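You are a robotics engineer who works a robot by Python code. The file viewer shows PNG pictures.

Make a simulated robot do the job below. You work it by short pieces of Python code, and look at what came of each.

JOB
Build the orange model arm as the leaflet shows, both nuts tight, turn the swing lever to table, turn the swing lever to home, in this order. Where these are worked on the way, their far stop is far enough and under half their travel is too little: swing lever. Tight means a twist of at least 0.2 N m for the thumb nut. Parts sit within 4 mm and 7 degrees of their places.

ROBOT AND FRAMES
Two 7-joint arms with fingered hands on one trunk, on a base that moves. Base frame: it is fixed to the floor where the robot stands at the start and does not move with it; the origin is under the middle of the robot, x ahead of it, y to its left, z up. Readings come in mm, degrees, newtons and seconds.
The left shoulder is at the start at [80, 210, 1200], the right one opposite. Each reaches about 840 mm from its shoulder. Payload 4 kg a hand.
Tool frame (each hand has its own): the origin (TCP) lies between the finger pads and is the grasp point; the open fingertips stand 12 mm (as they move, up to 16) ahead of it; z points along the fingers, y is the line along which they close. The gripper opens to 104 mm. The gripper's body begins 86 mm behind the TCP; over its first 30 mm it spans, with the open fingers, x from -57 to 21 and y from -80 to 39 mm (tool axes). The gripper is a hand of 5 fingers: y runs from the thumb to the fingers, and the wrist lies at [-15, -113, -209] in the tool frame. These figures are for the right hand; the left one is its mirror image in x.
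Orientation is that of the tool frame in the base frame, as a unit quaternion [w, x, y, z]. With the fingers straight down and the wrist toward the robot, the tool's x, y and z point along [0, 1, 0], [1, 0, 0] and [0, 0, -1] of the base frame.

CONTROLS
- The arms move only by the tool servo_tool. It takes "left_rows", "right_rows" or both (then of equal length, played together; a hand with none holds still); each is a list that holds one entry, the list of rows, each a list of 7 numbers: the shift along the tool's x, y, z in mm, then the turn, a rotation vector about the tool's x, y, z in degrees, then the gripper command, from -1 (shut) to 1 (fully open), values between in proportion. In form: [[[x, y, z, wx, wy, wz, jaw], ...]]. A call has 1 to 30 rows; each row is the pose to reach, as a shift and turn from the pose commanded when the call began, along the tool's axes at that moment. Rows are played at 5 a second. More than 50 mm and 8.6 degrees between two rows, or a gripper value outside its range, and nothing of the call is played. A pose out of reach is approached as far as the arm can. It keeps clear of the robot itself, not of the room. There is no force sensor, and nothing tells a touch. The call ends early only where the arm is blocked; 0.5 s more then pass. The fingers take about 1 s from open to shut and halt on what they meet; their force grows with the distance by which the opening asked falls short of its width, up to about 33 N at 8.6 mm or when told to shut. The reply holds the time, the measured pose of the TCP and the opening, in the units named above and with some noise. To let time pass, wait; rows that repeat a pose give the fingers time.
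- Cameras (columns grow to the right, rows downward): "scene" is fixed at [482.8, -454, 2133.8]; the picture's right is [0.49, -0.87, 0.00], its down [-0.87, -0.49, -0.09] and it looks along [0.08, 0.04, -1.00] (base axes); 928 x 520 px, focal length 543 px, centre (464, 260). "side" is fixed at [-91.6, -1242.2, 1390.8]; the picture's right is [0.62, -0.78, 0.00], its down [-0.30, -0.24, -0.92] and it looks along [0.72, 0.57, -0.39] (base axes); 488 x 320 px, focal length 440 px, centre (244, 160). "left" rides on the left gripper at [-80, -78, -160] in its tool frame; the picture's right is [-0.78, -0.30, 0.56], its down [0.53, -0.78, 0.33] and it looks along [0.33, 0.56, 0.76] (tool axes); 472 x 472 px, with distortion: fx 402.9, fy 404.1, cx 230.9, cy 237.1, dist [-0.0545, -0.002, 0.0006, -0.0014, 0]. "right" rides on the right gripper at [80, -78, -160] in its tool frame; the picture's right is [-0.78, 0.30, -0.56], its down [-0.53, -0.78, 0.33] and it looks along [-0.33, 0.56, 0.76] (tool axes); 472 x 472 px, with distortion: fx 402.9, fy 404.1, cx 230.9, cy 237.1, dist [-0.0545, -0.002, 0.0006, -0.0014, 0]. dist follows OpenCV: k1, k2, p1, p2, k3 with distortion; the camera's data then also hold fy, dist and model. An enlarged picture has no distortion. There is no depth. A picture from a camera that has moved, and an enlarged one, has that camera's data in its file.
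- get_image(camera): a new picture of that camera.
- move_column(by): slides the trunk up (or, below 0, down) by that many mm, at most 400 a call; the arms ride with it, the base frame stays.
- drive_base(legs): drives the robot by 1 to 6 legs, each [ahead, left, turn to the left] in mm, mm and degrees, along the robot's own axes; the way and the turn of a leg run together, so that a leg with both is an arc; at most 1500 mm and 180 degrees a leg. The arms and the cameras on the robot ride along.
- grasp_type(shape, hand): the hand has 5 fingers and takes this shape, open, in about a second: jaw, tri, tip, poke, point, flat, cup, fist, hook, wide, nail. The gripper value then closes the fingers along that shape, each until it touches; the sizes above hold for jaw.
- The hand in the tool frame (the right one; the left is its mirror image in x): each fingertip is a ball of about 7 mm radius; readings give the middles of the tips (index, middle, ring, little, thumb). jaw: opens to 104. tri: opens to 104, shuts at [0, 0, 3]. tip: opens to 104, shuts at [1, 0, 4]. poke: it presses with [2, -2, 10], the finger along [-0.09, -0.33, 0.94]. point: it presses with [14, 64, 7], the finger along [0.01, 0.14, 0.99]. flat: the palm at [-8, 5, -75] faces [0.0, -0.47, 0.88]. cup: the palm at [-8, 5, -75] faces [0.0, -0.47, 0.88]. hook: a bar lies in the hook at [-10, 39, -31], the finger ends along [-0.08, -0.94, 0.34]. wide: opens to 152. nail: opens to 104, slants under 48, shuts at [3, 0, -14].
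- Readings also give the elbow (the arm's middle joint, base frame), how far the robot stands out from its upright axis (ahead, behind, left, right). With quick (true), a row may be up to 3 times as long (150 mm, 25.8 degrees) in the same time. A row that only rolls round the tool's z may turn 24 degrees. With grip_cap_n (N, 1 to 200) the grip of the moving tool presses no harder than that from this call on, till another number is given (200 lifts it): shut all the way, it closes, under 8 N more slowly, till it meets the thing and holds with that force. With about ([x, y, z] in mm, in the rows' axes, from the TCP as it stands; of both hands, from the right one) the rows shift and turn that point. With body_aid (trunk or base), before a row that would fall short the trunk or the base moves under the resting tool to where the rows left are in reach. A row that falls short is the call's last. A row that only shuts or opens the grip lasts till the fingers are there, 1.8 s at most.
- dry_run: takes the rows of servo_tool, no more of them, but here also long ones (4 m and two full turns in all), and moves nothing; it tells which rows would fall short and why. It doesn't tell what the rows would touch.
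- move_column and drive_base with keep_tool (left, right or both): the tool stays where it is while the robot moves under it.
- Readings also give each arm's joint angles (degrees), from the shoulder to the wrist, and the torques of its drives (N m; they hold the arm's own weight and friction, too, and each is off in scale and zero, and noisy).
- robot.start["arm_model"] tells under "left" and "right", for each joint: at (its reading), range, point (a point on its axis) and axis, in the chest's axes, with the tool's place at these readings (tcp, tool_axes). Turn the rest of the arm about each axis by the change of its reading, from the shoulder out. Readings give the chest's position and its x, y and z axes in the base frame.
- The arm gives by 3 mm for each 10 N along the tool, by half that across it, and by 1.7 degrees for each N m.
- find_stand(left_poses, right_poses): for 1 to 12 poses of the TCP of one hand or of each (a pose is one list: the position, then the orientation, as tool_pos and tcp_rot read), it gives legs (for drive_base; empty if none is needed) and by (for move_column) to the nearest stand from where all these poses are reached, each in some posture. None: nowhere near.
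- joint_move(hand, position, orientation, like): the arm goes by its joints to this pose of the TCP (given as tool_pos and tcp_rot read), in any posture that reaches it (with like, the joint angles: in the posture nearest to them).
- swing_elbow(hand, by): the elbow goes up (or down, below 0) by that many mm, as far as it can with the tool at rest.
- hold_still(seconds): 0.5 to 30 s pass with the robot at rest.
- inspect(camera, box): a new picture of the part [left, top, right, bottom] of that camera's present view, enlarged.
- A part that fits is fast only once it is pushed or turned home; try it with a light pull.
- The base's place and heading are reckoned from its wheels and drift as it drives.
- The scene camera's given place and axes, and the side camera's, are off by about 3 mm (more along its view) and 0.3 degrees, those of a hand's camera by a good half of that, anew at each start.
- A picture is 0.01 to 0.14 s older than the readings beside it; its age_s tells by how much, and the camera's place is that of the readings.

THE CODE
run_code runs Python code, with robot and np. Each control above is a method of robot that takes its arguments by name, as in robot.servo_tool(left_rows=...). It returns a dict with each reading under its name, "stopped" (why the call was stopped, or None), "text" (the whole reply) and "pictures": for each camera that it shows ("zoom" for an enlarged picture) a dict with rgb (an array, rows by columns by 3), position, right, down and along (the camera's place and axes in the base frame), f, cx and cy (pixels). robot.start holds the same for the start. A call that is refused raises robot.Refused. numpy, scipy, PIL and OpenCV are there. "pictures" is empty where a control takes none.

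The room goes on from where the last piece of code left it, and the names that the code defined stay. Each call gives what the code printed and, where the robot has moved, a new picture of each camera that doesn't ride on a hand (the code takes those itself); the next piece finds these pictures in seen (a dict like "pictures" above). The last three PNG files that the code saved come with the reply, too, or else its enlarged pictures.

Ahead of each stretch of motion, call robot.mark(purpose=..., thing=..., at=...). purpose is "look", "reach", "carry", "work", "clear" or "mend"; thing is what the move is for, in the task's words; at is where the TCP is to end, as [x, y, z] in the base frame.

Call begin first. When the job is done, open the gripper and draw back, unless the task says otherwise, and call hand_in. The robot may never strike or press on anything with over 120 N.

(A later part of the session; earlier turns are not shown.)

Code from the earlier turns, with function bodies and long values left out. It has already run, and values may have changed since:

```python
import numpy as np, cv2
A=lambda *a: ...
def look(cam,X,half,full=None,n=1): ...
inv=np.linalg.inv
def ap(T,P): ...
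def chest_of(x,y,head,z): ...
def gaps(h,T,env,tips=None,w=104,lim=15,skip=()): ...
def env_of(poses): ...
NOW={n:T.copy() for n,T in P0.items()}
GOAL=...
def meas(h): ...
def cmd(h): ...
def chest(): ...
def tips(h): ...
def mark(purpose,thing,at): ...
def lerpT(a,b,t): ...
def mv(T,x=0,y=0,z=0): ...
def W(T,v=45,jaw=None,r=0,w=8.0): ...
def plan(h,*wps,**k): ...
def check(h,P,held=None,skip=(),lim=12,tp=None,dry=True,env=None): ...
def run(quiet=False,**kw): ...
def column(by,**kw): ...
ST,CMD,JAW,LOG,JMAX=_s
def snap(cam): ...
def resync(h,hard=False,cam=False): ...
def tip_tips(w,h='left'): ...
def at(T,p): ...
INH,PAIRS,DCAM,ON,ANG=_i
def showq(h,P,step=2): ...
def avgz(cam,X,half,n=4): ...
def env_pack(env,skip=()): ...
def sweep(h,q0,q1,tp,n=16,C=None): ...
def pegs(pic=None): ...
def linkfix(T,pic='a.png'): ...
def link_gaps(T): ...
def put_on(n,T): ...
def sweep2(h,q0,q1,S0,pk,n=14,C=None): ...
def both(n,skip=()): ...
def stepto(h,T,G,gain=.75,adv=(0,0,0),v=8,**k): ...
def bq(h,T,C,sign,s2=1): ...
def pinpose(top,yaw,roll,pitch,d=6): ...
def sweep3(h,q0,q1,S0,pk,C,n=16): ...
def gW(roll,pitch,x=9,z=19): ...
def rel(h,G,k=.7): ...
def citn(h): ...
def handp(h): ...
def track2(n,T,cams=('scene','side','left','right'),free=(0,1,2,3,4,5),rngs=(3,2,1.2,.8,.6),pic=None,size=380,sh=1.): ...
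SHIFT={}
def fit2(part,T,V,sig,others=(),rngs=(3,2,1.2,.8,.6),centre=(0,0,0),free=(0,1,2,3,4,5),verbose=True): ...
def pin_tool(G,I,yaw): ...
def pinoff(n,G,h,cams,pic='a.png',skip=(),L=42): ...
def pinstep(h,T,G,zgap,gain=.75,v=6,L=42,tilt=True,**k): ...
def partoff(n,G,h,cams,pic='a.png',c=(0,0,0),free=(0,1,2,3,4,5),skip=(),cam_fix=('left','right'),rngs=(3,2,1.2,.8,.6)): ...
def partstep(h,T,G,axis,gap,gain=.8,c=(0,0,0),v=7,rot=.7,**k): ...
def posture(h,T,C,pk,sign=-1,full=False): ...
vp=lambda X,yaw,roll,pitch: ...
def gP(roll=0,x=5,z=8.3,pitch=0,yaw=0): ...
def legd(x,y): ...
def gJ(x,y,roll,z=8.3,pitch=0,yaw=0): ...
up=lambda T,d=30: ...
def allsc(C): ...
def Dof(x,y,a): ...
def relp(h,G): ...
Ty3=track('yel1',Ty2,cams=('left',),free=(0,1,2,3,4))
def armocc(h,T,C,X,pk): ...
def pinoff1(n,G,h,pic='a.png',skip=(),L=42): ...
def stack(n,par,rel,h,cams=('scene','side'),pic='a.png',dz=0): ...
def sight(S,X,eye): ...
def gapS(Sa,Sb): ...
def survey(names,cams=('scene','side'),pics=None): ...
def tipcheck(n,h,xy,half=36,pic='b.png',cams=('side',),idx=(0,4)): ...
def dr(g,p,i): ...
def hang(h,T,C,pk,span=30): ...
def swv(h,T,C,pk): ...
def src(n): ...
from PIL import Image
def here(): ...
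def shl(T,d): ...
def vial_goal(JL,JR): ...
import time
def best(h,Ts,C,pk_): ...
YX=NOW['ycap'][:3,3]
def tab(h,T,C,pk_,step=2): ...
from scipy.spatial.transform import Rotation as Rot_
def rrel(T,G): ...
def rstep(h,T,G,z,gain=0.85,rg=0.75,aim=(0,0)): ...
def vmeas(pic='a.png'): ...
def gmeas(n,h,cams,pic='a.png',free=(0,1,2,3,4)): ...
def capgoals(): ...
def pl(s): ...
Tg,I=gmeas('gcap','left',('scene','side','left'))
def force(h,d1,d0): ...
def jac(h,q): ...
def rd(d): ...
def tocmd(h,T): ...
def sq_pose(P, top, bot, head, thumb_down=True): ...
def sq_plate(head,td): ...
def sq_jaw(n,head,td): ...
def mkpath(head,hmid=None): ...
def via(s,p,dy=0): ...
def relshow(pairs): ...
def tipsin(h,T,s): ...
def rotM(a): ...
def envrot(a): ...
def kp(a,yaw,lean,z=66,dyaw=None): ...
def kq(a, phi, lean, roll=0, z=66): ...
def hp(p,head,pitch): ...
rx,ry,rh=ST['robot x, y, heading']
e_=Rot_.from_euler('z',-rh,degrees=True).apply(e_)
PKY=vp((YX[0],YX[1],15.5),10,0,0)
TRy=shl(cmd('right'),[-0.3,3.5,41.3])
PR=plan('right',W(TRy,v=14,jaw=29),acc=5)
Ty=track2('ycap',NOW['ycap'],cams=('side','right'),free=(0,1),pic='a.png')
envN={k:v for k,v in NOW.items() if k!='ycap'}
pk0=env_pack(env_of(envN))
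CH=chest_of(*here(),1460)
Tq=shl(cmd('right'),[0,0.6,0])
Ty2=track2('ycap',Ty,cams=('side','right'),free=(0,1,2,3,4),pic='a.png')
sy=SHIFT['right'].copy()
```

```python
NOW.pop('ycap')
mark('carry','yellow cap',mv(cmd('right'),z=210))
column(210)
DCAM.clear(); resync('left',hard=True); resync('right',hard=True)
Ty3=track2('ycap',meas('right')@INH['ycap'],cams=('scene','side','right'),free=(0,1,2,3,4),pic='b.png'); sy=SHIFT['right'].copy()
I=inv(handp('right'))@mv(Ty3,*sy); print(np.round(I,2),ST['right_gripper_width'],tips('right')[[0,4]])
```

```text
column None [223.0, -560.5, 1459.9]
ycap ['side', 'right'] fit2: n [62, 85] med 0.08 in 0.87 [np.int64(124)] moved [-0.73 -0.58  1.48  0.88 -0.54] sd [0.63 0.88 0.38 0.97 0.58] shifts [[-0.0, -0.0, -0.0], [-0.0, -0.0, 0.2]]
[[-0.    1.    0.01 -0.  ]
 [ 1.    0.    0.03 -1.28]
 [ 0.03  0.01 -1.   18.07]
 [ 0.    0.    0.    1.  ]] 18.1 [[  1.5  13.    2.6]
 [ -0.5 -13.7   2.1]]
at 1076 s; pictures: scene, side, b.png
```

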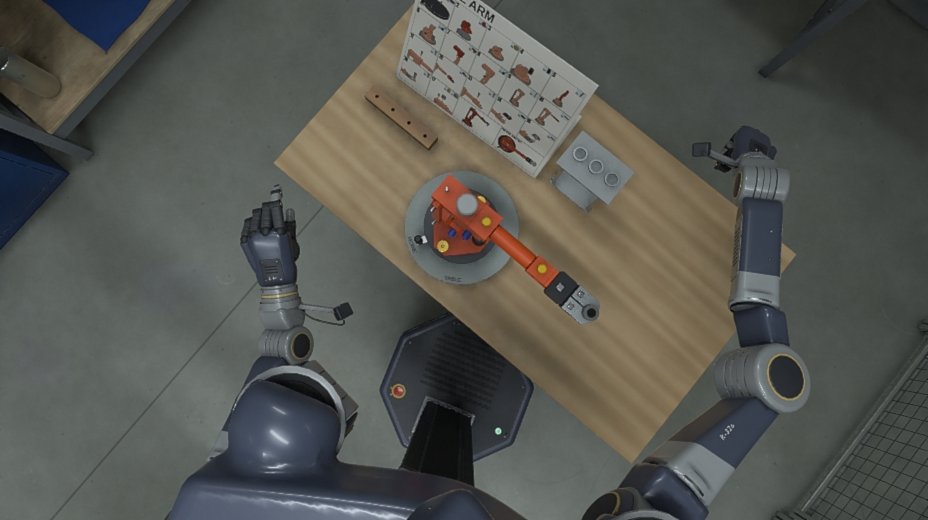

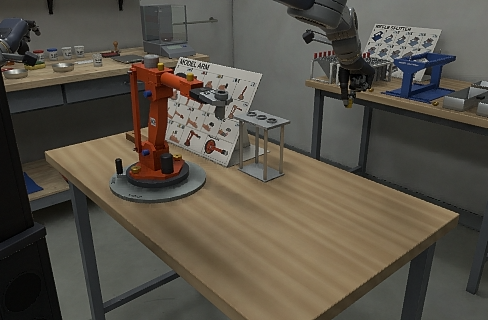

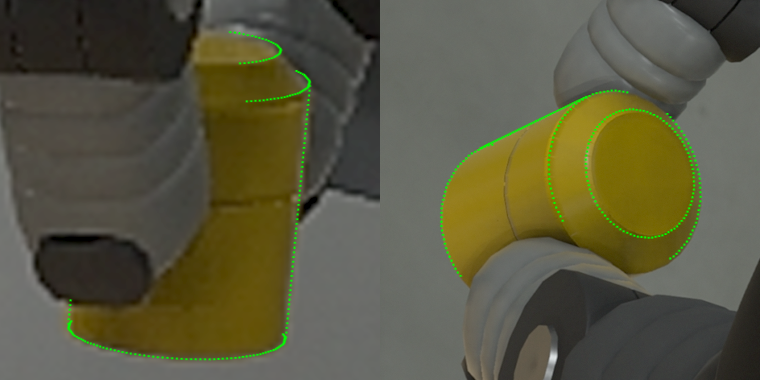

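```python
INH['ycap']=I
NOW['elbow']=track2('elbow',NOW['elbow'],cams=('scene','side')); capgoals()
NOW['gcap']=track2('gcap',NOW['gcap'],cams=('scene','side'),free=(0,1,2))
rrel(NOW['gcap'],GOAL['gcap'])
GY=pin_tool(GOAL['ycap'],INH['ycap'],36); HY=mv(GY,z=12+12)
R0=cmd('right')
def viaR(s,p): return at(lerpT(R0,HY,s),A(p))
PR=plan('right',W(viaR(0.25,(285,290,345)),v=36,r=60),W(viaR(0.7,(110,95,415)),v=38,r=70),W(viaR(1,(-28,14,398)),v=26,r=22),W(HY,v=12),acc=7)
check('right',PR,held=('ycap',INH['ycap']),lim=50); showq('right',PR,3)
```

```text
elbow ['scene', 'side'] fit2: n [491, 504] med 0.15 in 0.80 [np.int64(738)] moved [-0.06  0.64  0.03 -0.2  -0.02  0.04] sd [0.21 0.19 0.22 0.12 0.07 0.07] shifts [[0.1, 0.2, 0.1], [-0.1, -0.2, -0.1]]
gcap ['scene', 'side'] fit2: n [212, 161] med 0.13 in 0.92 [np.int64(327)] moved [-0.27 -0.1  -0.17] sd [0.22 0.2  0.23] shifts [[0.1, 0.2, 0.0], [-0.1, -0.2, -0.0]]
  foot [ 0.19  0.09 -0.27] lean xy deg [-0.03  0.23]
right 24 rows; margin 27 end q [-10.  80. -87.  82.  42. -80.  77.] gaps {'gcap/tip': (17.3, 23), 'gcap/held': (18.8, 22), 'elbow/held': (12.4, 23), 'elbow/tip': (20.2, 23), 'link/held': (31.7, 23), 'link/tip': (40.4, 23)}
  dry: every row is in reach
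   [330. 409. 229.] [ 24  71 -86  29  63 -40  22] 27
   [316. 374. 264.] [ 32  73 -88  49  56 -47  33] 47
   [287. 303. 330.] [ 40  77 -88  74  53 -59  44] 47
   [224. 222. 369.] [ 37  80 -87  90  50 -68  55] 44
   [152. 141. 398.] [ 26  83 -85  98  49 -78  65] 37
   [ 80.  79. 410.] [ 12  84 -83  96  48 -83  72] 32
   [ 14.  38. 403.] [ -1  83 -84  88  46 -83  74] 32
   [-29.   6. 382.] [-10  82 -85  82  43 -81  76] 34
at 1076 s; pictures: scene, side, 5199_zoom.png, 5201_zoom.png, 5203_zoom.png
```

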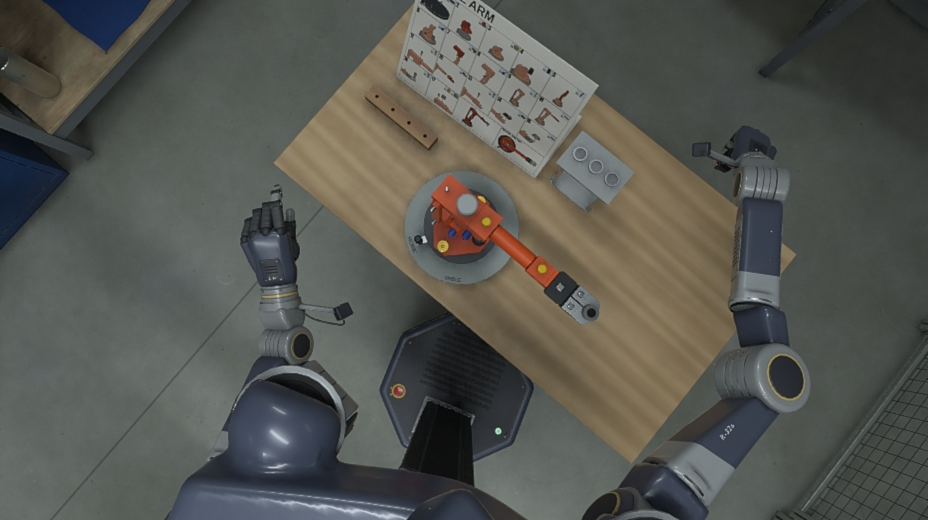

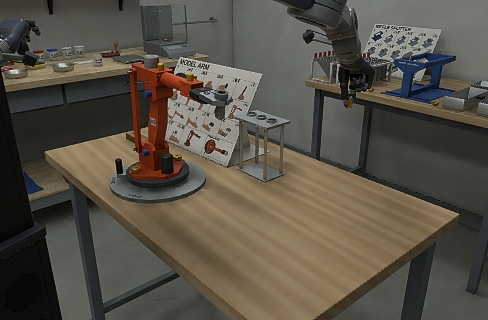

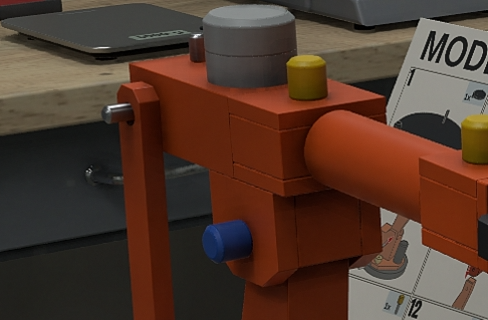

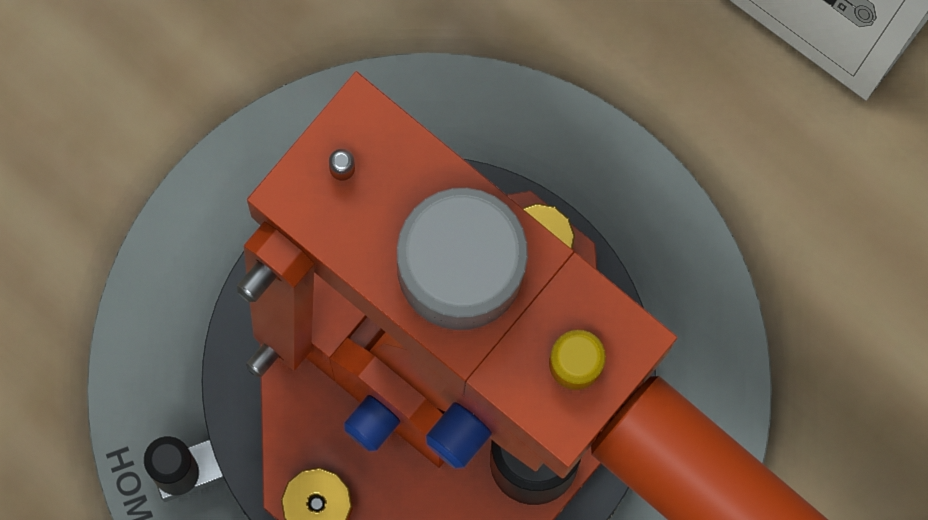

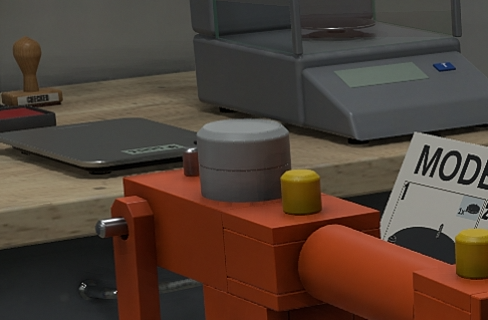

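```python
envN=dict(NOW); pk0=env_pack(env_of(envN)); CH=chest()
for i in range(2,len(PR),3):
    an,gp,m,Q,E=swv('right',PR[i][0],CH,pk0); print(i,[(int(an[k]),int(gp[k])) for k in range(len(an)) if an[k] in(0,10,20,30,40,50,60,80)])
an,gp,m,Q,E=swv('right',cmd('right'),CH,pk0); print('now swivel',an[np.argmin(((Q-A(ST['right_joint angles']))**2).sum(1))])
```

```text
2 [(0, 60), (10, 65), (20, 73), (30, 120), (40, 120), (50, 120), (60, 120), (80, 120)]
5 [(0, 30), (10, 50), (20, 71), (30, 120), (40, 120), (50, 120), (60, 120), (80, 120)]
8 [(0, 24), (10, 36), (20, 67), (30, 120), (40, 120), (50, 120), (60, 120), (80, 120)]
11 [(0, 16), (10, 24), (20, 38), (30, 59), (40, 120), (50, 120), (60, 120), (80, 120)]
14 [(0, 29), (10, 14), (20, 26), (30, 47), (40, 74), (50, 120), (60, 120), (80, 120)]
17 [(0, 52), (10, 25), (20, 27), (30, 46), (40, 71), (50, 101), (60, 120), (80, 120)]
20 [(0, 63), (10, 37), (20, 30), (30, 47), (40, 70), (50, 97), (60, 120), (80, 120)]
23 [(0, 74), (10, 47), (20, 26), (30, 38), (40, 60), (50, 86), (60, 116), (80, 120)]
now swivel 80
at 1076 s; pictures: none, as the robot has not moved
```

```python
mark('carry','yellow cap',HY)
run(right=PR)
DCAM.clear()
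Ty,I=gmeas('ycap','right',('scene','side','right'))
p=avgz('side',ap(GOAL['ycap'],A([0,0,18])),36,2); Image.fromarray((255*(p['rgb']/255.)**0.7).astype(np.uint8)).resize((800,int(800*p['rgb'].shape[0]/p['rgb'].shape[1])),Image.LANCZOS).save('b.png')
Image.fromarray(snap('right')['rgb']).resize((700,700)).save('c.png')
```

```text
right t 1081.7 at [-30.74   0.75 372.74] off [-0.35  0.56  2.9 ] [ 0.18  0.11 -0.42] w 17.7 q [-10.  83. -89.  83.  44. -79.  80.]
right sees ['link', 'base', 'elbow', 'A2', 'blue2', 'turn', 'nut2', 'foot', 'motor'] n 1853 med 0.19 in 0.77 delta [-1.76  1.72 -0.19 -0.15 -0.16  0.13] sd [0.08 0.16 0.65 0.05 0.05 0.15]
  used [-1.73  1.67 -0.02 -0.06 -0.1   0.08] hand shift [-2.19  1.87 -0.09]
ycap ['side', 'right'] fit2: n [66, 66] med 0.09 in 0.88 [np.int64(109)] moved [-2.17 -1.8  -0.38 -2.8   2.69] sd [0.49 0.36 0.26 0.81 0.84] shifts [[0.0, 0.0, 0.0], [-0.0, -0.0, -0.0]]
  foot [-4.77 -0.14 26.27] lean xy deg [2.68 2.45]
  in hand [ 3.62 -1.65 18.51] [-3.09  2.19]
at 1082 s; pictures: scene, side, a.png, b.png, c.png
```

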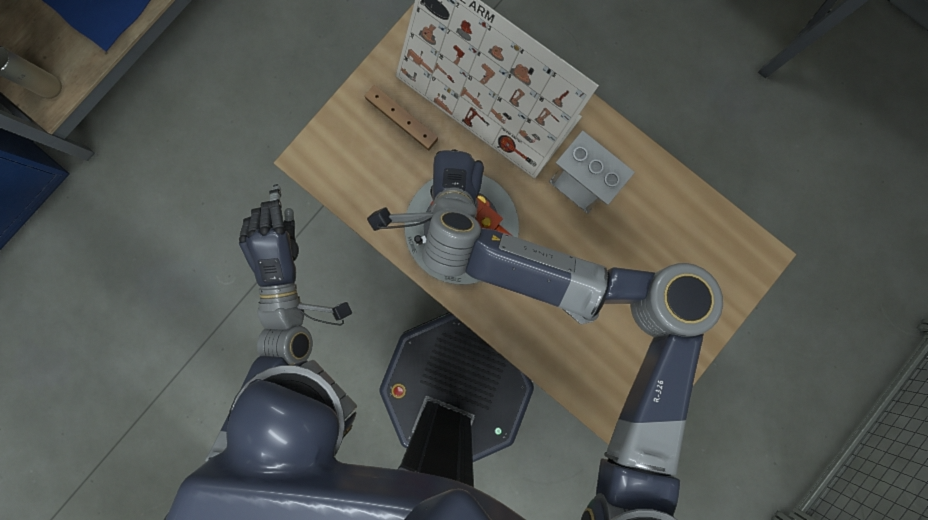

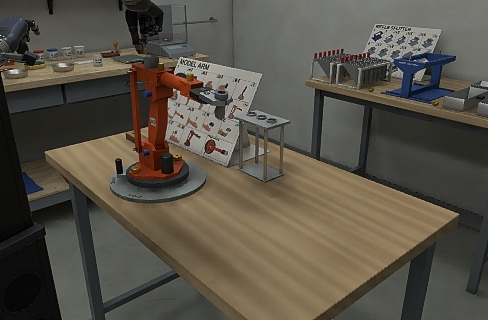

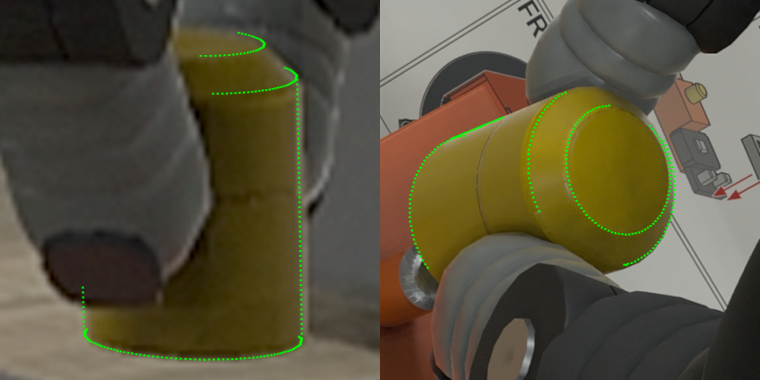

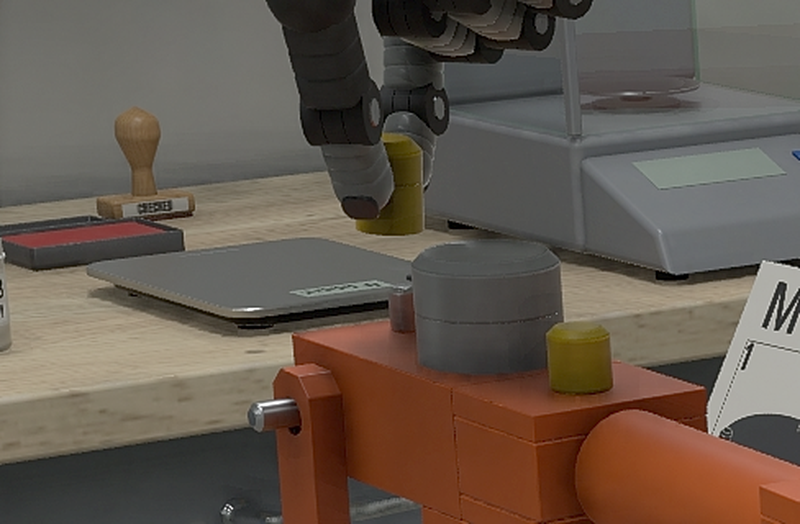

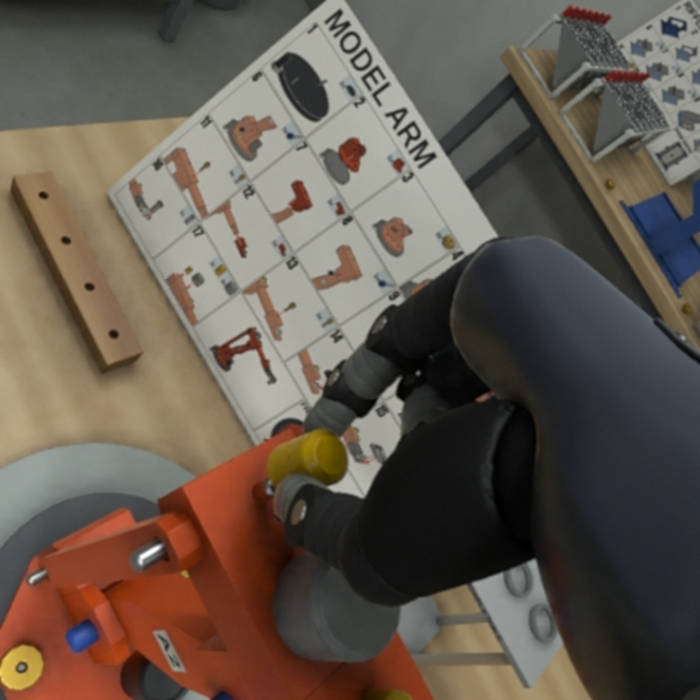

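```python
print(tips('right'),ST['right_gripper_width'])
for d in [pl(s) for s in LOG[-3:]]: print(d['t'],d['right_gripper_width'],d['right_fingertips'][0],d['right_fingertips'][4])
ims=[]
for k in range(2):
    r=robot.inspect(camera='right',box=[160,250,280,370]); ims.append(np.array(Image.fromarray(r['pictures']['zoom']['rgb']).resize((600,600))))
    if k==0: time.sleep(1.0)
Image.fromarray((255*(np.hstack(ims)/255.)**0.7).astype(np.uint8)).save('a.png')
```

```text
[[  3.9  11.9   3.3]
 [ -8.   -3.2 -58.1]
 [-24.8  -5.1 -65.1]
 [-36.4  -4.7 -69.7]
 [  2.9 -13.7   1.6]] 17.7
1071.2 30.3 [-0.4, 22.3, 4.2] [0.3, -21.9, 3.4]
1073.0 18.1 [1.5, 13.0, 2.6] [-0.5, -13.7, 2.1]
1081.7 17.7 [3.9, 11.9, 3.3] [2.9, -13.7, 1.6]
at 1082 s; pictures: a.png
```

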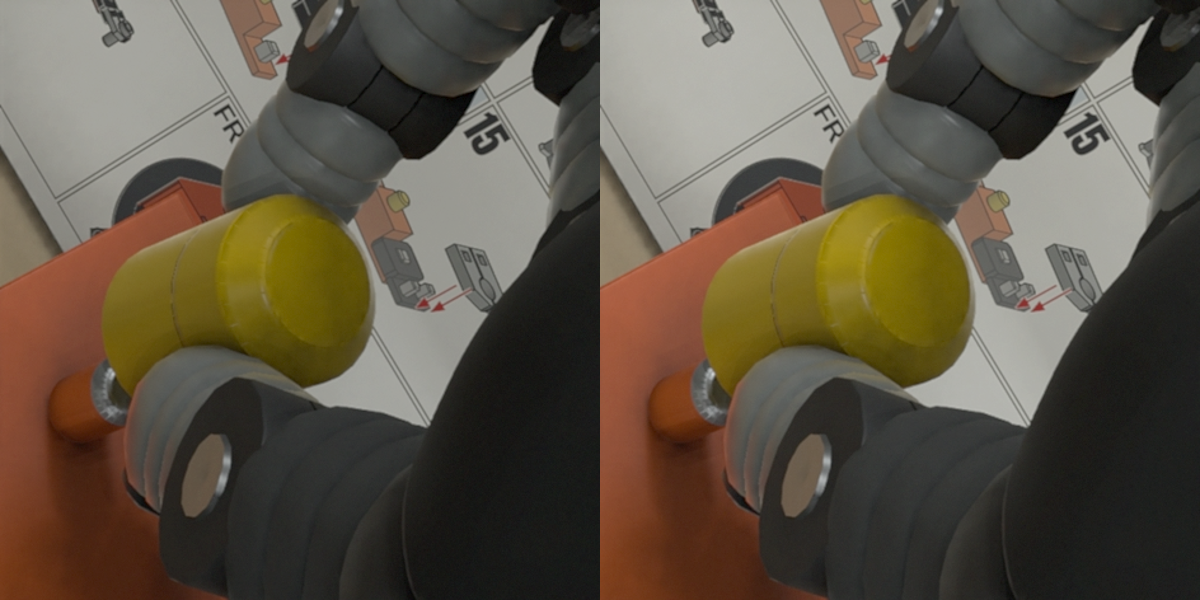

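```python
INH['ycap']=I
T1=rstep('right',Ty,GOAL['ycap'],11.9+3.2,gain=0.88,rg=0.75)
mark('carry','yellow cap',T1)
run(right=plan('right',W(T1,v=5),acc=3))
Ty,I=gmeas('ycap','right',('side','right')); print(tips('right')[[0,4]])
def sidepic(X,half,name='b.png'):
    p=avgz('side',X,half,2); Image.fromarray((255*(p['rgb']/255.)**0.7).astype(np.uint8)).resize((800,int(800*p['rgb'].shape[0]/p['rgb'].shape[1])),Image.LANCZOS).save(name)
sidepic(ap(GOAL['ycap'],A([0,0,14])),30)
```

```text
right t 1083.2 at [-25.51  -0.61 360.84] off [ 1.54 -0.45  2.11] [-0.1  -0.22 -0.28] w 17.7 q [-12.  82. -90.  82.  43. -81.  79.]
right sees ['link', 'elbow', 'base', 'A2', 'blue2', 'turn', 'motor', 'foot', 'yel2'] n 1805 med 0.19 in 0.78 delta [-2.48  1.43 -0.88 -0.07 -0.05  0.02] sd [0.09 0.15 0.49 0.06 0.05 0.14]
  used [-2.45  1.32 -0.5  -0.02 -0.    0.07] hand shift [-2.47  1.36 -0.51]
ycap ['side', 'right'] fit2: n [49, 71] med 0.12 in 0.82 [np.int64(93)] moved [ 0.17  0.17 -0.03 -0.08  0.65] sd [0.48 0.37 0.3  0.99 0.74] shifts [[0.0, 0.0, 0.0], [-0.0, -0.2, -0.1]]
  foot [-0.72 -0.88 15.75] lean xy deg [0.97 1.01]
  in hand [ 3.64 -1.65 18.68] [-3.66  1.88]
[[  3.9  11.9   3.3]
 [  2.9 -13.7   1.6]]
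at 1083 s; pictures: scene, side, a.png, b.png
```

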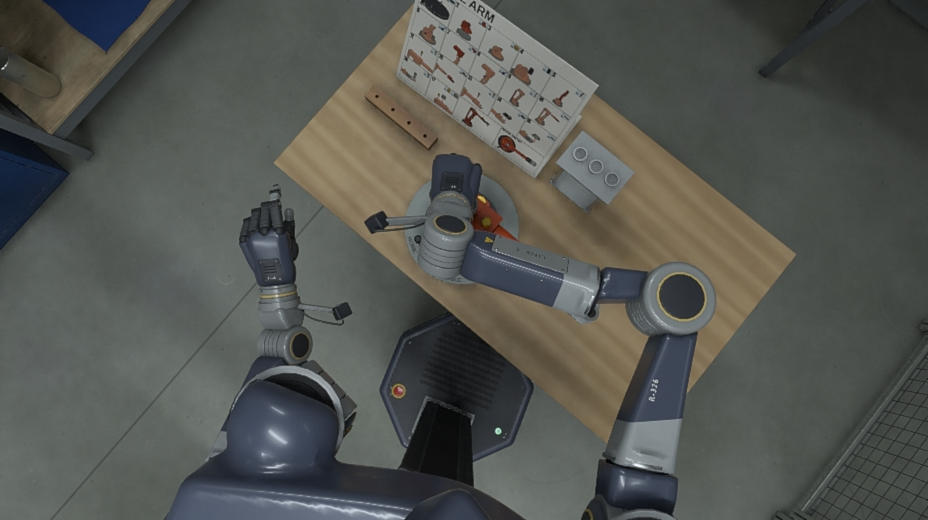

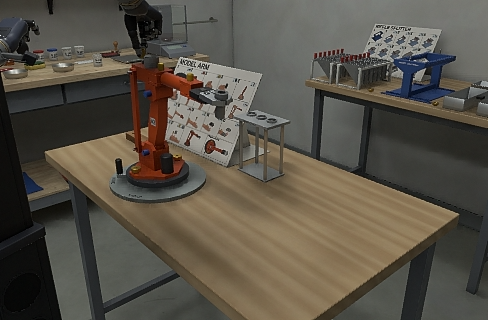

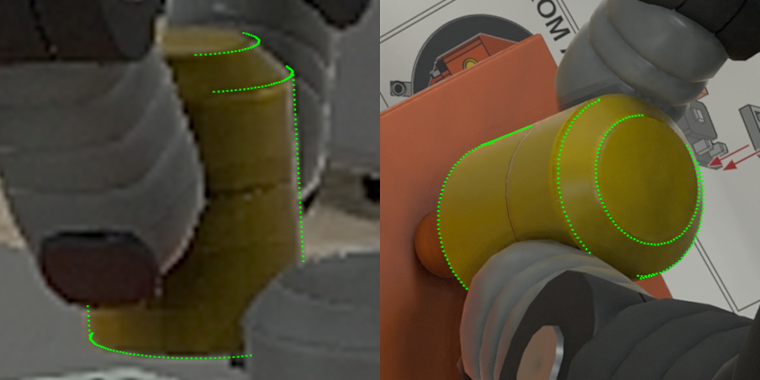

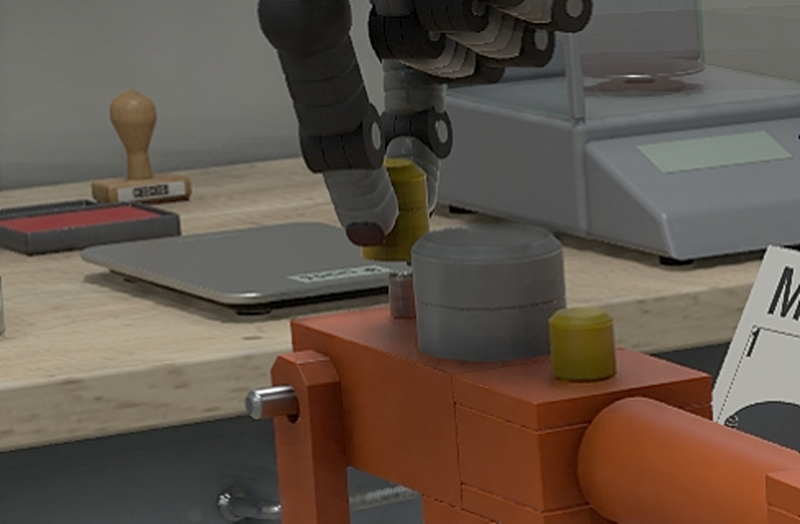

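```python
INH['ycap']=I; axe=GOAL['ycap'][:3,2]
Ta=rstep('right',Ty,GOAL['ycap'],13.6,gain=0.95,rg=0.6)
Tb=mv(Ta,*(-axe*7.3))
mark('carry','yellow cap',Tb)
run(right=plan('right',W(Ta,v=2),W(Tb,v=3),acc=2.5))
ref=dict(ST)
Ty,I=gmeas('ycap','right',('side','right')); print(tips('right')[[0,4]],force('right',ST,pl(LOG[-2])))
sidepic(ap(GOAL['ycap'],A([0,0,14])),30)
```

```text
right t 1084.6 at [-26.71   0.91 351.14] off [0.06 0.34 1.82] [-0.07  0.11 -0.27] w 17.7 q [-12.  82. -92.  81.  43. -80.  80.]
right sees ['link', 'base', 'elbow', 'A2', 'blue2', 'turn', 'motor', 'foot', 'yel2'] n 1812 med 0.21 in 0.76 delta [-2.08  2.73 -1.02  0.03 -0.18  0.15] sd [0.09 0.17 0.5  0.06 0.05 0.14]
  used [-2.04  2.56 -0.55  0.08 -0.11  0.13] hand shift [-2.47  2.18 -0.61]
ycap ['side', 'right'] fit2: n [43, 66] med 0.11 in 0.91 [np.int64(94)] moved [-0.14  0.36 -0.24 -1.13  0.84] sd [0.49 0.38 0.28 0.9  0.84] shifts [[0.0, 0.0, 0.0], [-0.0, -0.1, -0.1]]
  foot [-0.9   0.36  5.6 ] lean xy deg [1.66 1.42]
  in hand [ 3.94 -1.47 19.06] [-5.    2.29]
[[  3.9  11.9   3.3]
 [  2.9 -13.7   1.6]] (array([-1.7, -1.6,  1.6]), -0.3)
at 1085 s; pictures: scene, side, a.png, b.png
```

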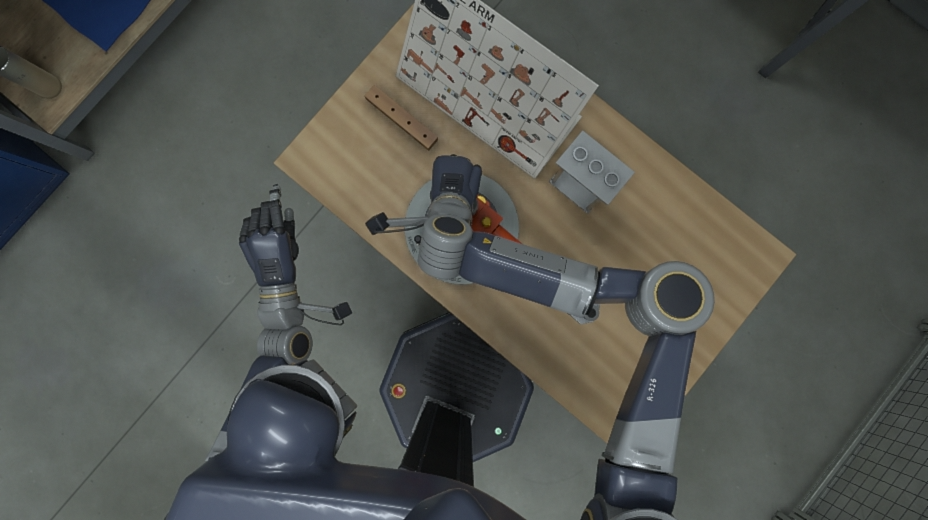

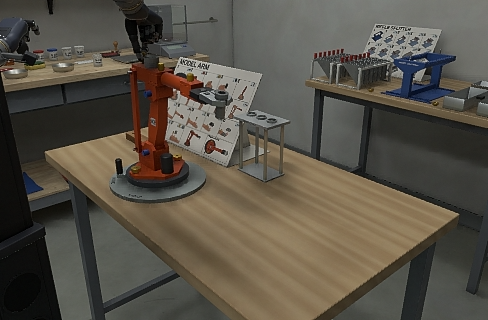

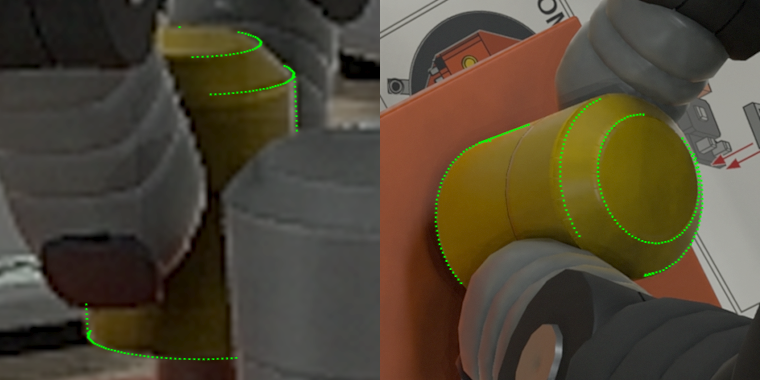

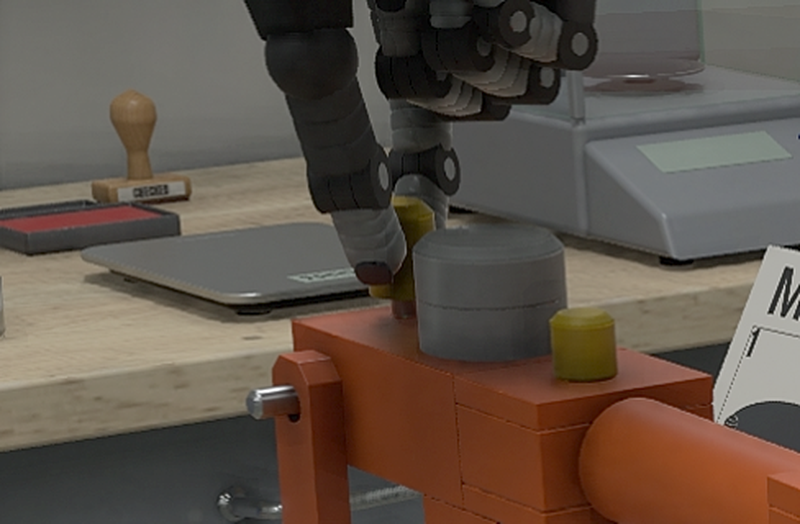

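```python
INH['ycap']=I
YC0=rstep('right',Ty,GOAL['ycap'],0,gain=0.5,rg=0.4)
T2=mv(YC0,*(-axe*9.0))
mark('work','yellow cap',T2)
run(right=plan('right',W(YC0,v=3),W(T2,v=2),acc=2.5))
print('force',force('right',ST,ref),tips('right')[[0,4]])
E3=track2('elbow',NOW['elbow'],cams=('side','right'),pic='c.png')
sidepic(A([130,0,310]),190)
q=look('right',ap(GOAL['ycap'],A([0,0,10])),22); Image.fromarray((255*(q['rgb']/255.)**0.7).astype(np.uint8)).resize((600,600)).save('a.png')
```

```text
right t 1086.6 at [-29.36   1.44 341.94] off [-2.46  1.14  7.17] [ 0.07  0.37 -0.17] w 17.4 q [-13.  81. -93.  80.  42. -79.  80.]
force (array([  0.7,   0.5, -11.1]), -10.4) [[  1.8  12.    2.6]
 [  2.9 -13.7   1.6]]
elbow ['side', 'right'] fit2: n [458, 302] med 0.13 in 0.89 [np.int64(655)] moved [-0.59  0.19 -0.91 -0.17 -1.3   0.09] sd [0.74 0.45 0.27 0.13 0.09 0.11] shifts [[-0.0, 0.0, -0.0], [0.4, -1.0, 0.5]]
at 1087 s; pictures: scene, side, c.png, b.png, a.png
```

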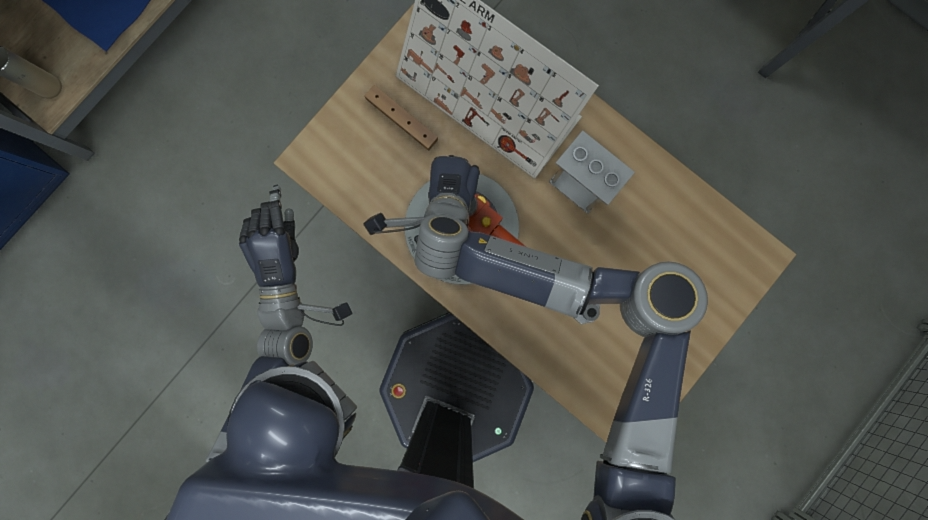

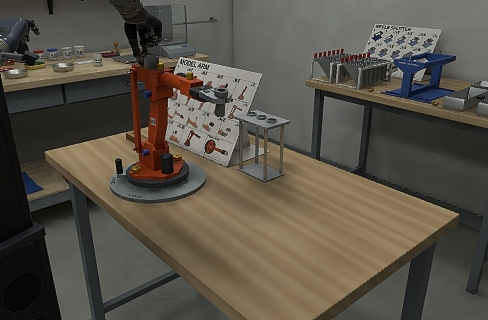

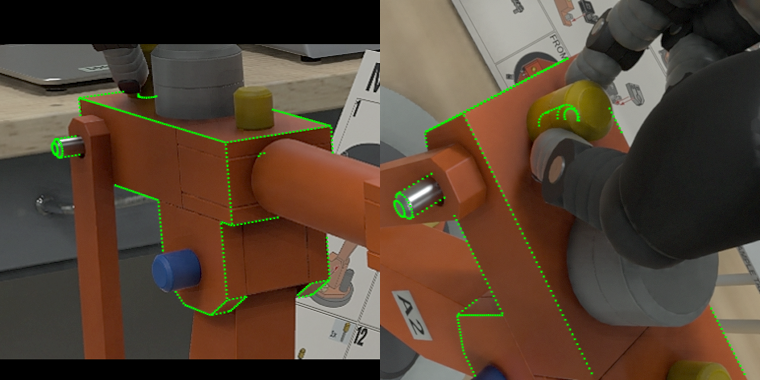

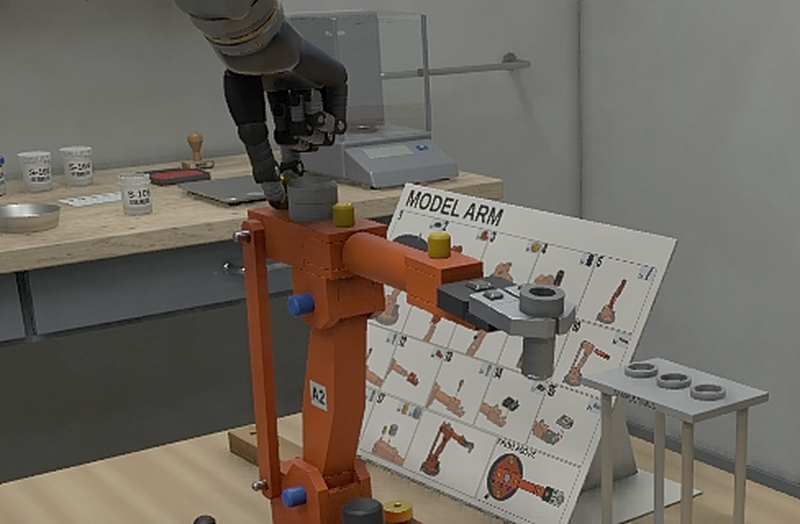

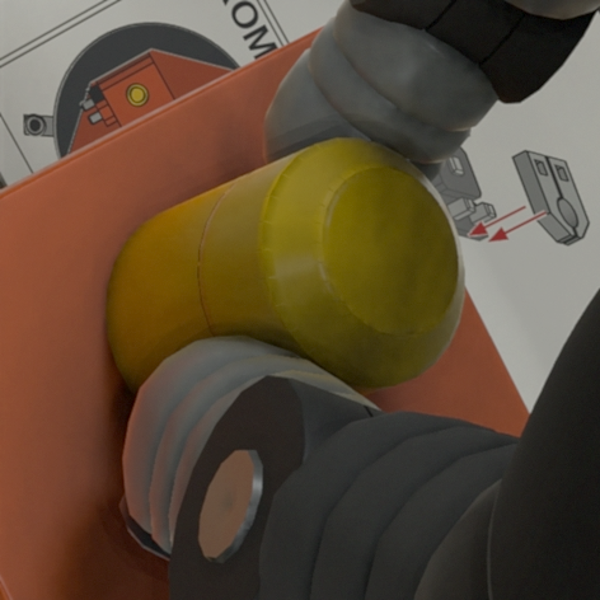

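```python
T2=mv(YC0,*(-axe*17.5))
mark('work','yellow cap',T2)
run(right=plan('right',W(T2,v=2),acc=2.5))
print('force',force('right',ST,ref),tips('right')[[0,4]])
E3=track2('elbow',E3,cams=('side','right'),pic='c.png'); s=SHIFT['right'].copy()
Gy=E3@inv(NOW['elbow'])@GOAL['ycap']
print('tips over housing',np.round(tipsin('right',Gy,s),1))
Ty=track2('ycap',mv(Gy,*s),cams=('right',),free=(0,1,3,4),pic='a.png',sh=0.1); rrel(mv(Ty,*(-s)),Gy)
sidepic(ap(GOAL['ycap'],A([0,0,10])),30)
```

```text
right t 1088.1 at [-30.45   0.73 336.84] off [-3.32  0.39 10.57] [ 0.1   0.73 -0.06] w 19.6 q [-13.  81. -93.  79.  41. -79.  81.]
force (array([  0.3,  -0.7, -17.1]), -17.1) [[  1.8  12.    2.6]
 [  0.7 -14.1   1.9]]
elbow ['side', 'right'] fit2: n [448, 291] med 0.12 in 0.88 [np.int64(633)] moved [ 0.29 -0.38 -0.22 -0.   -0.56 -0.06] sd [0.76 0.47 0.27 0.14 0.1  0.11] shifts [[-0.0, 0.1, -0.0], [0.1, -2.2, 0.3]]
tips over housing [[-7.1 10.8 11.7]
 [ 9.1 -9.7 10.7]]
ycap ['right'] fit2: n [77] med 0.16 in 0.88 [np.int64(60)] moved [-0.06  0.24  0.17  0.63] sd [0.18 0.49 2.88 1.22] shifts [[-0.0, 0.0, 0.0]]
  foot [-0.19  0.27  0.  ] lean xy deg [ 0.63 -0.17]
at 1088 s; pictures: scene, side, c.png, a.png, b.png
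```

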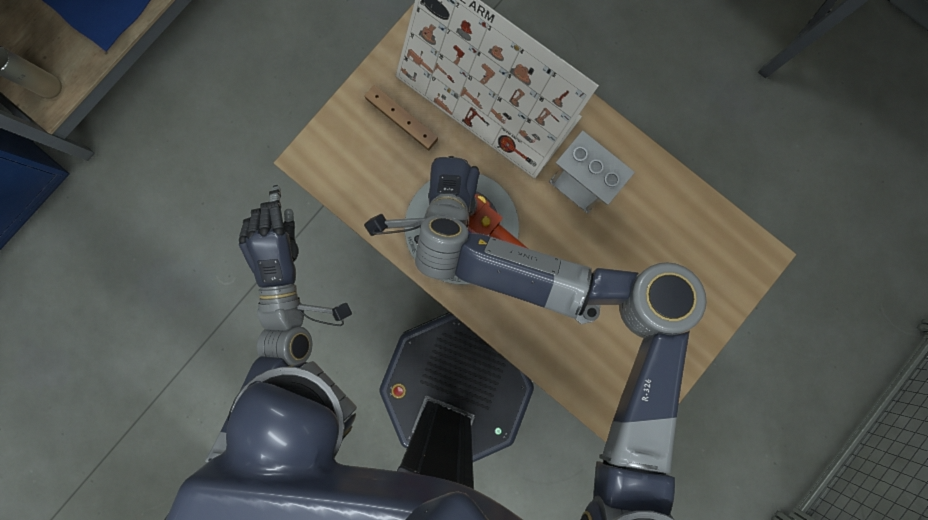

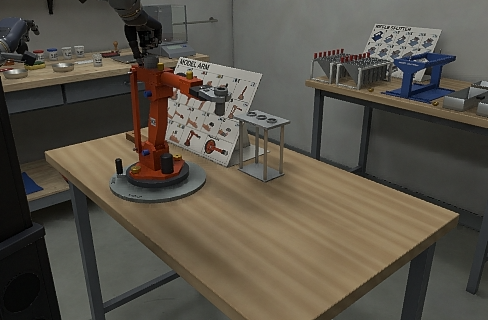

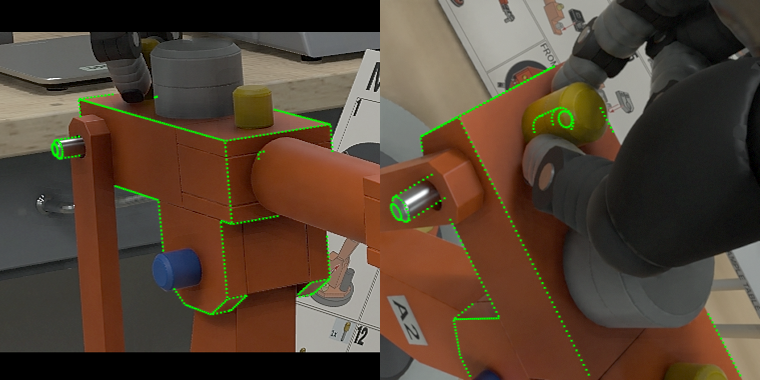

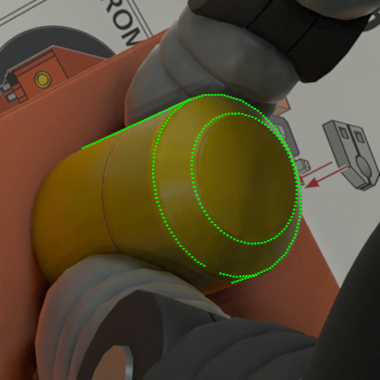

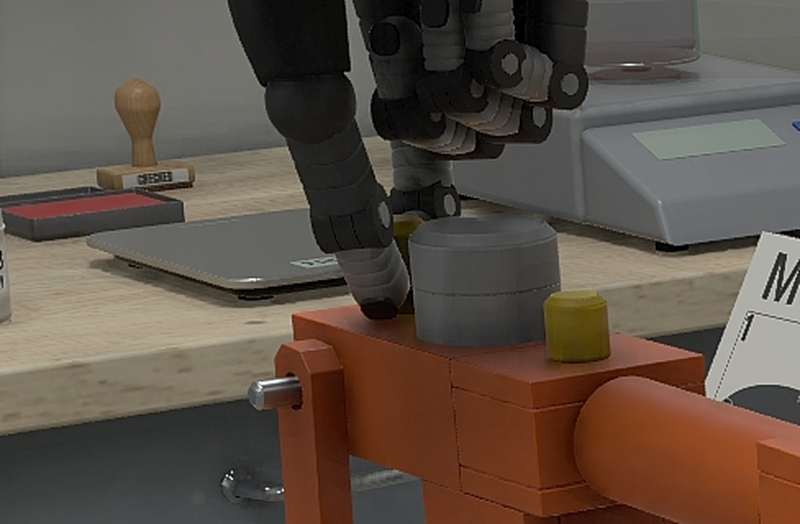

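```python
T2=mv(YC0,*(-axe*21.5))
mark('work','yellow cap',T2)
run(right=plan('right',W(T2,v=1.2),acc=2.5),grip_cap_n=25)
print('force',force('right',ST,ref),tips('right')[[0,4]])
E4=track2('elbow',E3,cams=('side','right')); s=SHIFT['right'].copy()
print('tips over housing',np.round(tipsin('right',E4@inv(NOW['elbow'])@GOAL['ycap'],s),1))
T3=mv(YC0,*(-axe*2.0))
run(right=plan('right',W(T3,v=2.5),acc=2.0))
print('force',force('right',ST,ref),tips('right')[[0,4]])
E4=track2('elbow',NOW['elbow'],cams=('side','right'),pic='c.png'); s=SHIFT['right'].copy()
Gy=E4@inv(NOW['elbow'])@GOAL['ycap']
print('tips over housing',np.round(tipsin('right',Gy,s),1))
Ty=track2('ycap',mv(Gy,*s),cams=('right',),free=(0,1,2),pic='a.png',sh=0.1); rrel(mv(Ty,*(-s)),Gy)
sidepic(ap(GOAL['ycap'],A([0,0,10])),30)
```

```text
right t 1089.2 at [-30.67  -0.83 337.14] off [-3.43 -1.2  14.87] [ 0.2   0.69 -0.16] w 17.7 q [-13.  80. -93.  79.  40. -78.  81.]
force (array([  0.5,  -1.4, -21.8]), -22.0) [[  1.6  13.    3.4]
 [  1.5 -12.6   1. ]]
elbow ['side', 'right'] fit2: n [453, 288] med 0.11 in 0.89 [np.int64(635)] moved [-0.53  0.44 -0.04 -0.08 -0.08  0.06] sd [0.73 0.45 0.27 0.13 0.1  0.09] shifts [[-0.0, 0.0, -0.0], [0.4, -1.2, 0.1]]
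tips over housing [[ -7.7   9.9  10.4]
 [  7.4 -10.8  11. ]]
right t 1091.7 at [-27.49   0.16 341.64] off [-0.78 -0.11 -0.13] [-0.1  -0.05 -0.18] w 16.6 q [-13.  81. -93.  80.  42. -80.  81.]
force (array([-0.9, -3.1,  6.7]), 4.9) [[  1.6  13.    3.4]
 [  1.5 -12.6   1. ]]
elbow ['side', 'right'] fit2: n [457, 276] med 0.13 in 0.87 [np.int64(620)] moved [ 0.68  0.57  0.02 -0.29  0.3   0.17] sd [0.78 0.5  0.29 0.13 0.12 0.11] shifts [[0.0, 0.1, -0.0], [-0.3, -2.3, 0.5]]
tips over housing [[ -7.8  10.7  11.1]
 [  7.2 -10.1  12.6]]
ycap ['right'] fit2: n [90] med 0.11 in 0.89 [np.int64(75)] moved [-0.16 -0.31  0.61] sd [0.19 1.31 1.56] shifts [[-0.0, -0.0, 0.0]]
  foot [-0.18 -0.31  0.6 ] lean xy deg [-0.  0.]
at 1092 s; pictures: scene, side, c.png, a.png, b.png
```

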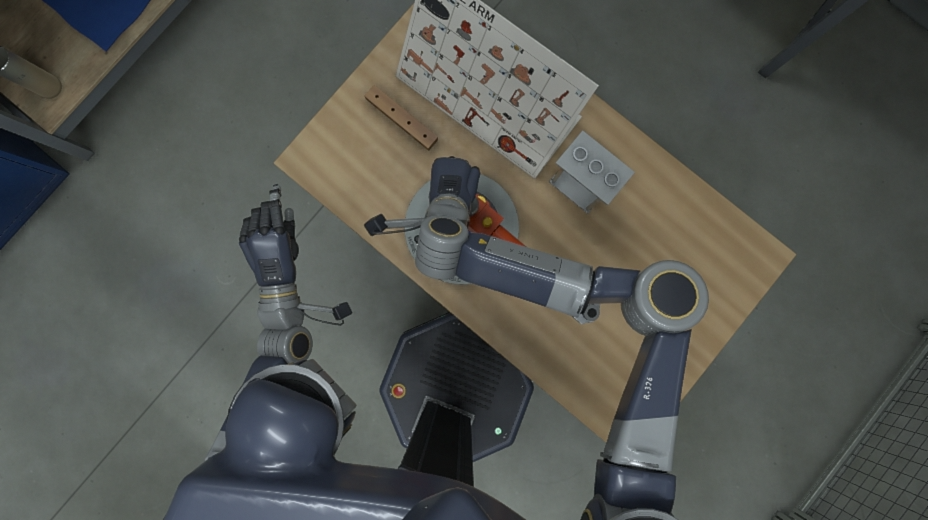

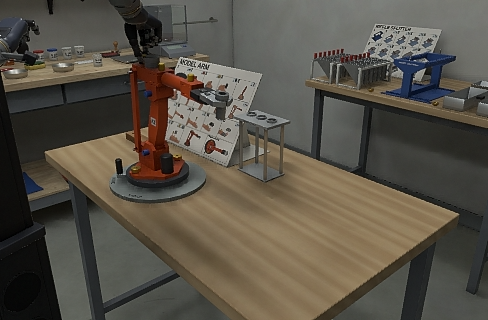

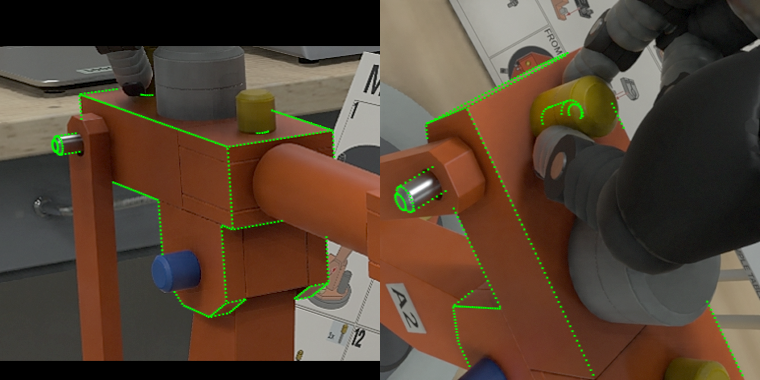

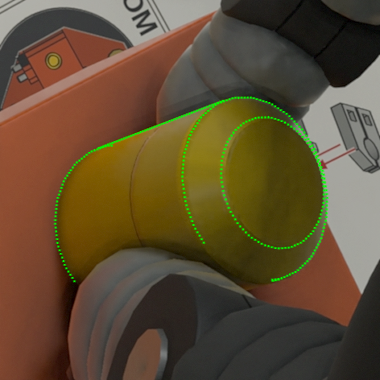

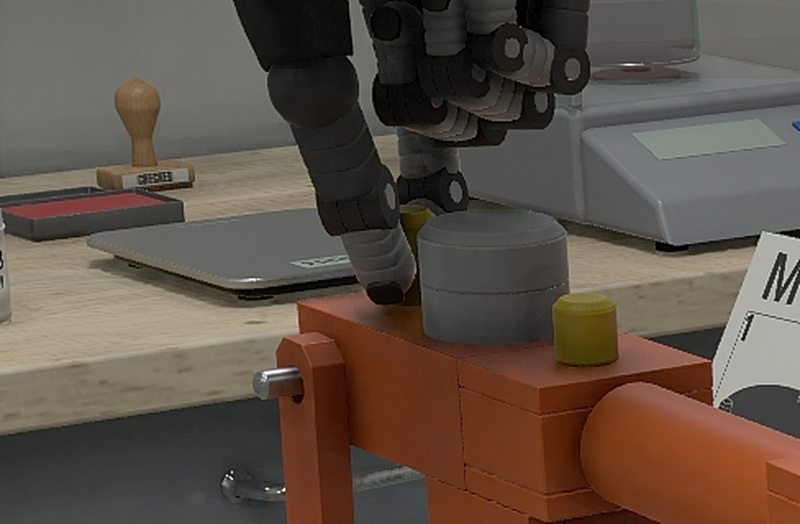

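```python
NOW['ycap']=GOAL['ycap'].copy()
MOVE=[n for n in NOW if n!='foot']
E0=envrot(0); PKS={a:env_pack(envrot(a)) for a in (0,30,60)}
CH=chest()
for phi in (180,190,200):
    for lean in (20,28,36):
        T=kq(0,phi,lean,z=64)
        g=gaps('right',T,E0,tips=tip_tips(36,'right'),w=36,lim=28); o=[]
        for a in (0,30,60):
            an,gp,m,Q,E=swv('right',kq(a,phi,lean,z=64),CH,PKS[a]); o.append([(int(gp[k]),int(m[k])) for k in range(len(an)) if an[k] in(20,50,80)])
        print(phi,lean,g); print('     ',o)
```

```text
180 20 {'turn': (8.4, 'tip'), 'base': (18.5, 'tip'), 'nut2': (27.5, 'tip'), 'link': (18.1, 'f3')}
      [[(97, 34), (48, 34), (42, 34)], [(115, 61), (115, 59), (114, 36)], [(115, 69), (115, 48), (115, 30)]]
180 28 {'turn': (8.4, 'tip'), 'base': (18.5, 'tip'), 'nut2': (27.5, 'tip'), 'link': (25.3, 'f3')}
      [[(113, 25), (74, 25), (54, 25)], [(120, 60), (120, 58), (120, 35)], [(120, 62), (120, 41), (120, 26)]]
180 36 {'turn': (8.4, 'tip'), 'base': (18.6, 'tip'), 'nut2': (27.6, 'tip')}
      [[(120, 10), (120, 10), (120, 10)], [(120, 57), (120, 57), (120, 35)], [(120, 46), (120, 35), (120, 22)]]
190 20 {'turn': (8.5, 'tip'), 'base': (14.4, 'tip'), 'nut2': (23.2, 'tip'), 'link': (19.8, 'f3')}
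      [[(89, 40), (32, 40), (32, 40)], [(101, 62), (101, 58), (101, 36)], [(101, 66), (101, 53), (101, 32)]]
190 28 {'turn': (8.6, 'tip'), 'base': (14.4, 'tip'), 'nut2': (23.3, 'tip'), 'link': (27.7, 'f3')}
      [[(102, 34), (52, 34), (46, 34)], [(120, 62), (120, 55), (120, 34)], [(120, 69), (120, 45), (120, 28)]]
190 36 {'turn': (8.6, 'tip'), 'base': (14.5, 'tip'), 'nut2': (23.4, 'tip')}
      [[(117, 26), (78, 26), (58, 26)], [(120, 61), (120, 54), (120, 33)], [(120, 52), (120, 38), (120, 23)]]
200 20 {'turn': (8.6, 'tip'), 'base': (11.0, 'tip'), 'nut2': (19.1, 'th'), 'link': (22.4, 'f3')}
      [[(82, 44), (20, 44), (26, 44)], [(85, 61), (85, 59), (85, 36)], [(85, 61), (85, 58), (85, 35)]]
200 28 {'turn': (8.6, 'tip'), 'base': (10.9, 'tip'), 'nut2': (19.4, 'tip')}
      [[(92, 41), (35, 41), (28, 41)], [(112, 63), (112, 54), (112, 33)], [(112, 66), (112, 50), (112, 31)]]
200 36 {'turn': (8.6, 'tip'), 'base': (10.9, 'tip'), 'nut2': (19.4, 'tip')}
      [[(104, 36), (54, 36), (40, 36)], [(120, 63), (120, 51), (120, 31)], [(120, 59), (120, 42), (120, 26)]]
at 1092 s; pictures: none, as the robot has not moved
```

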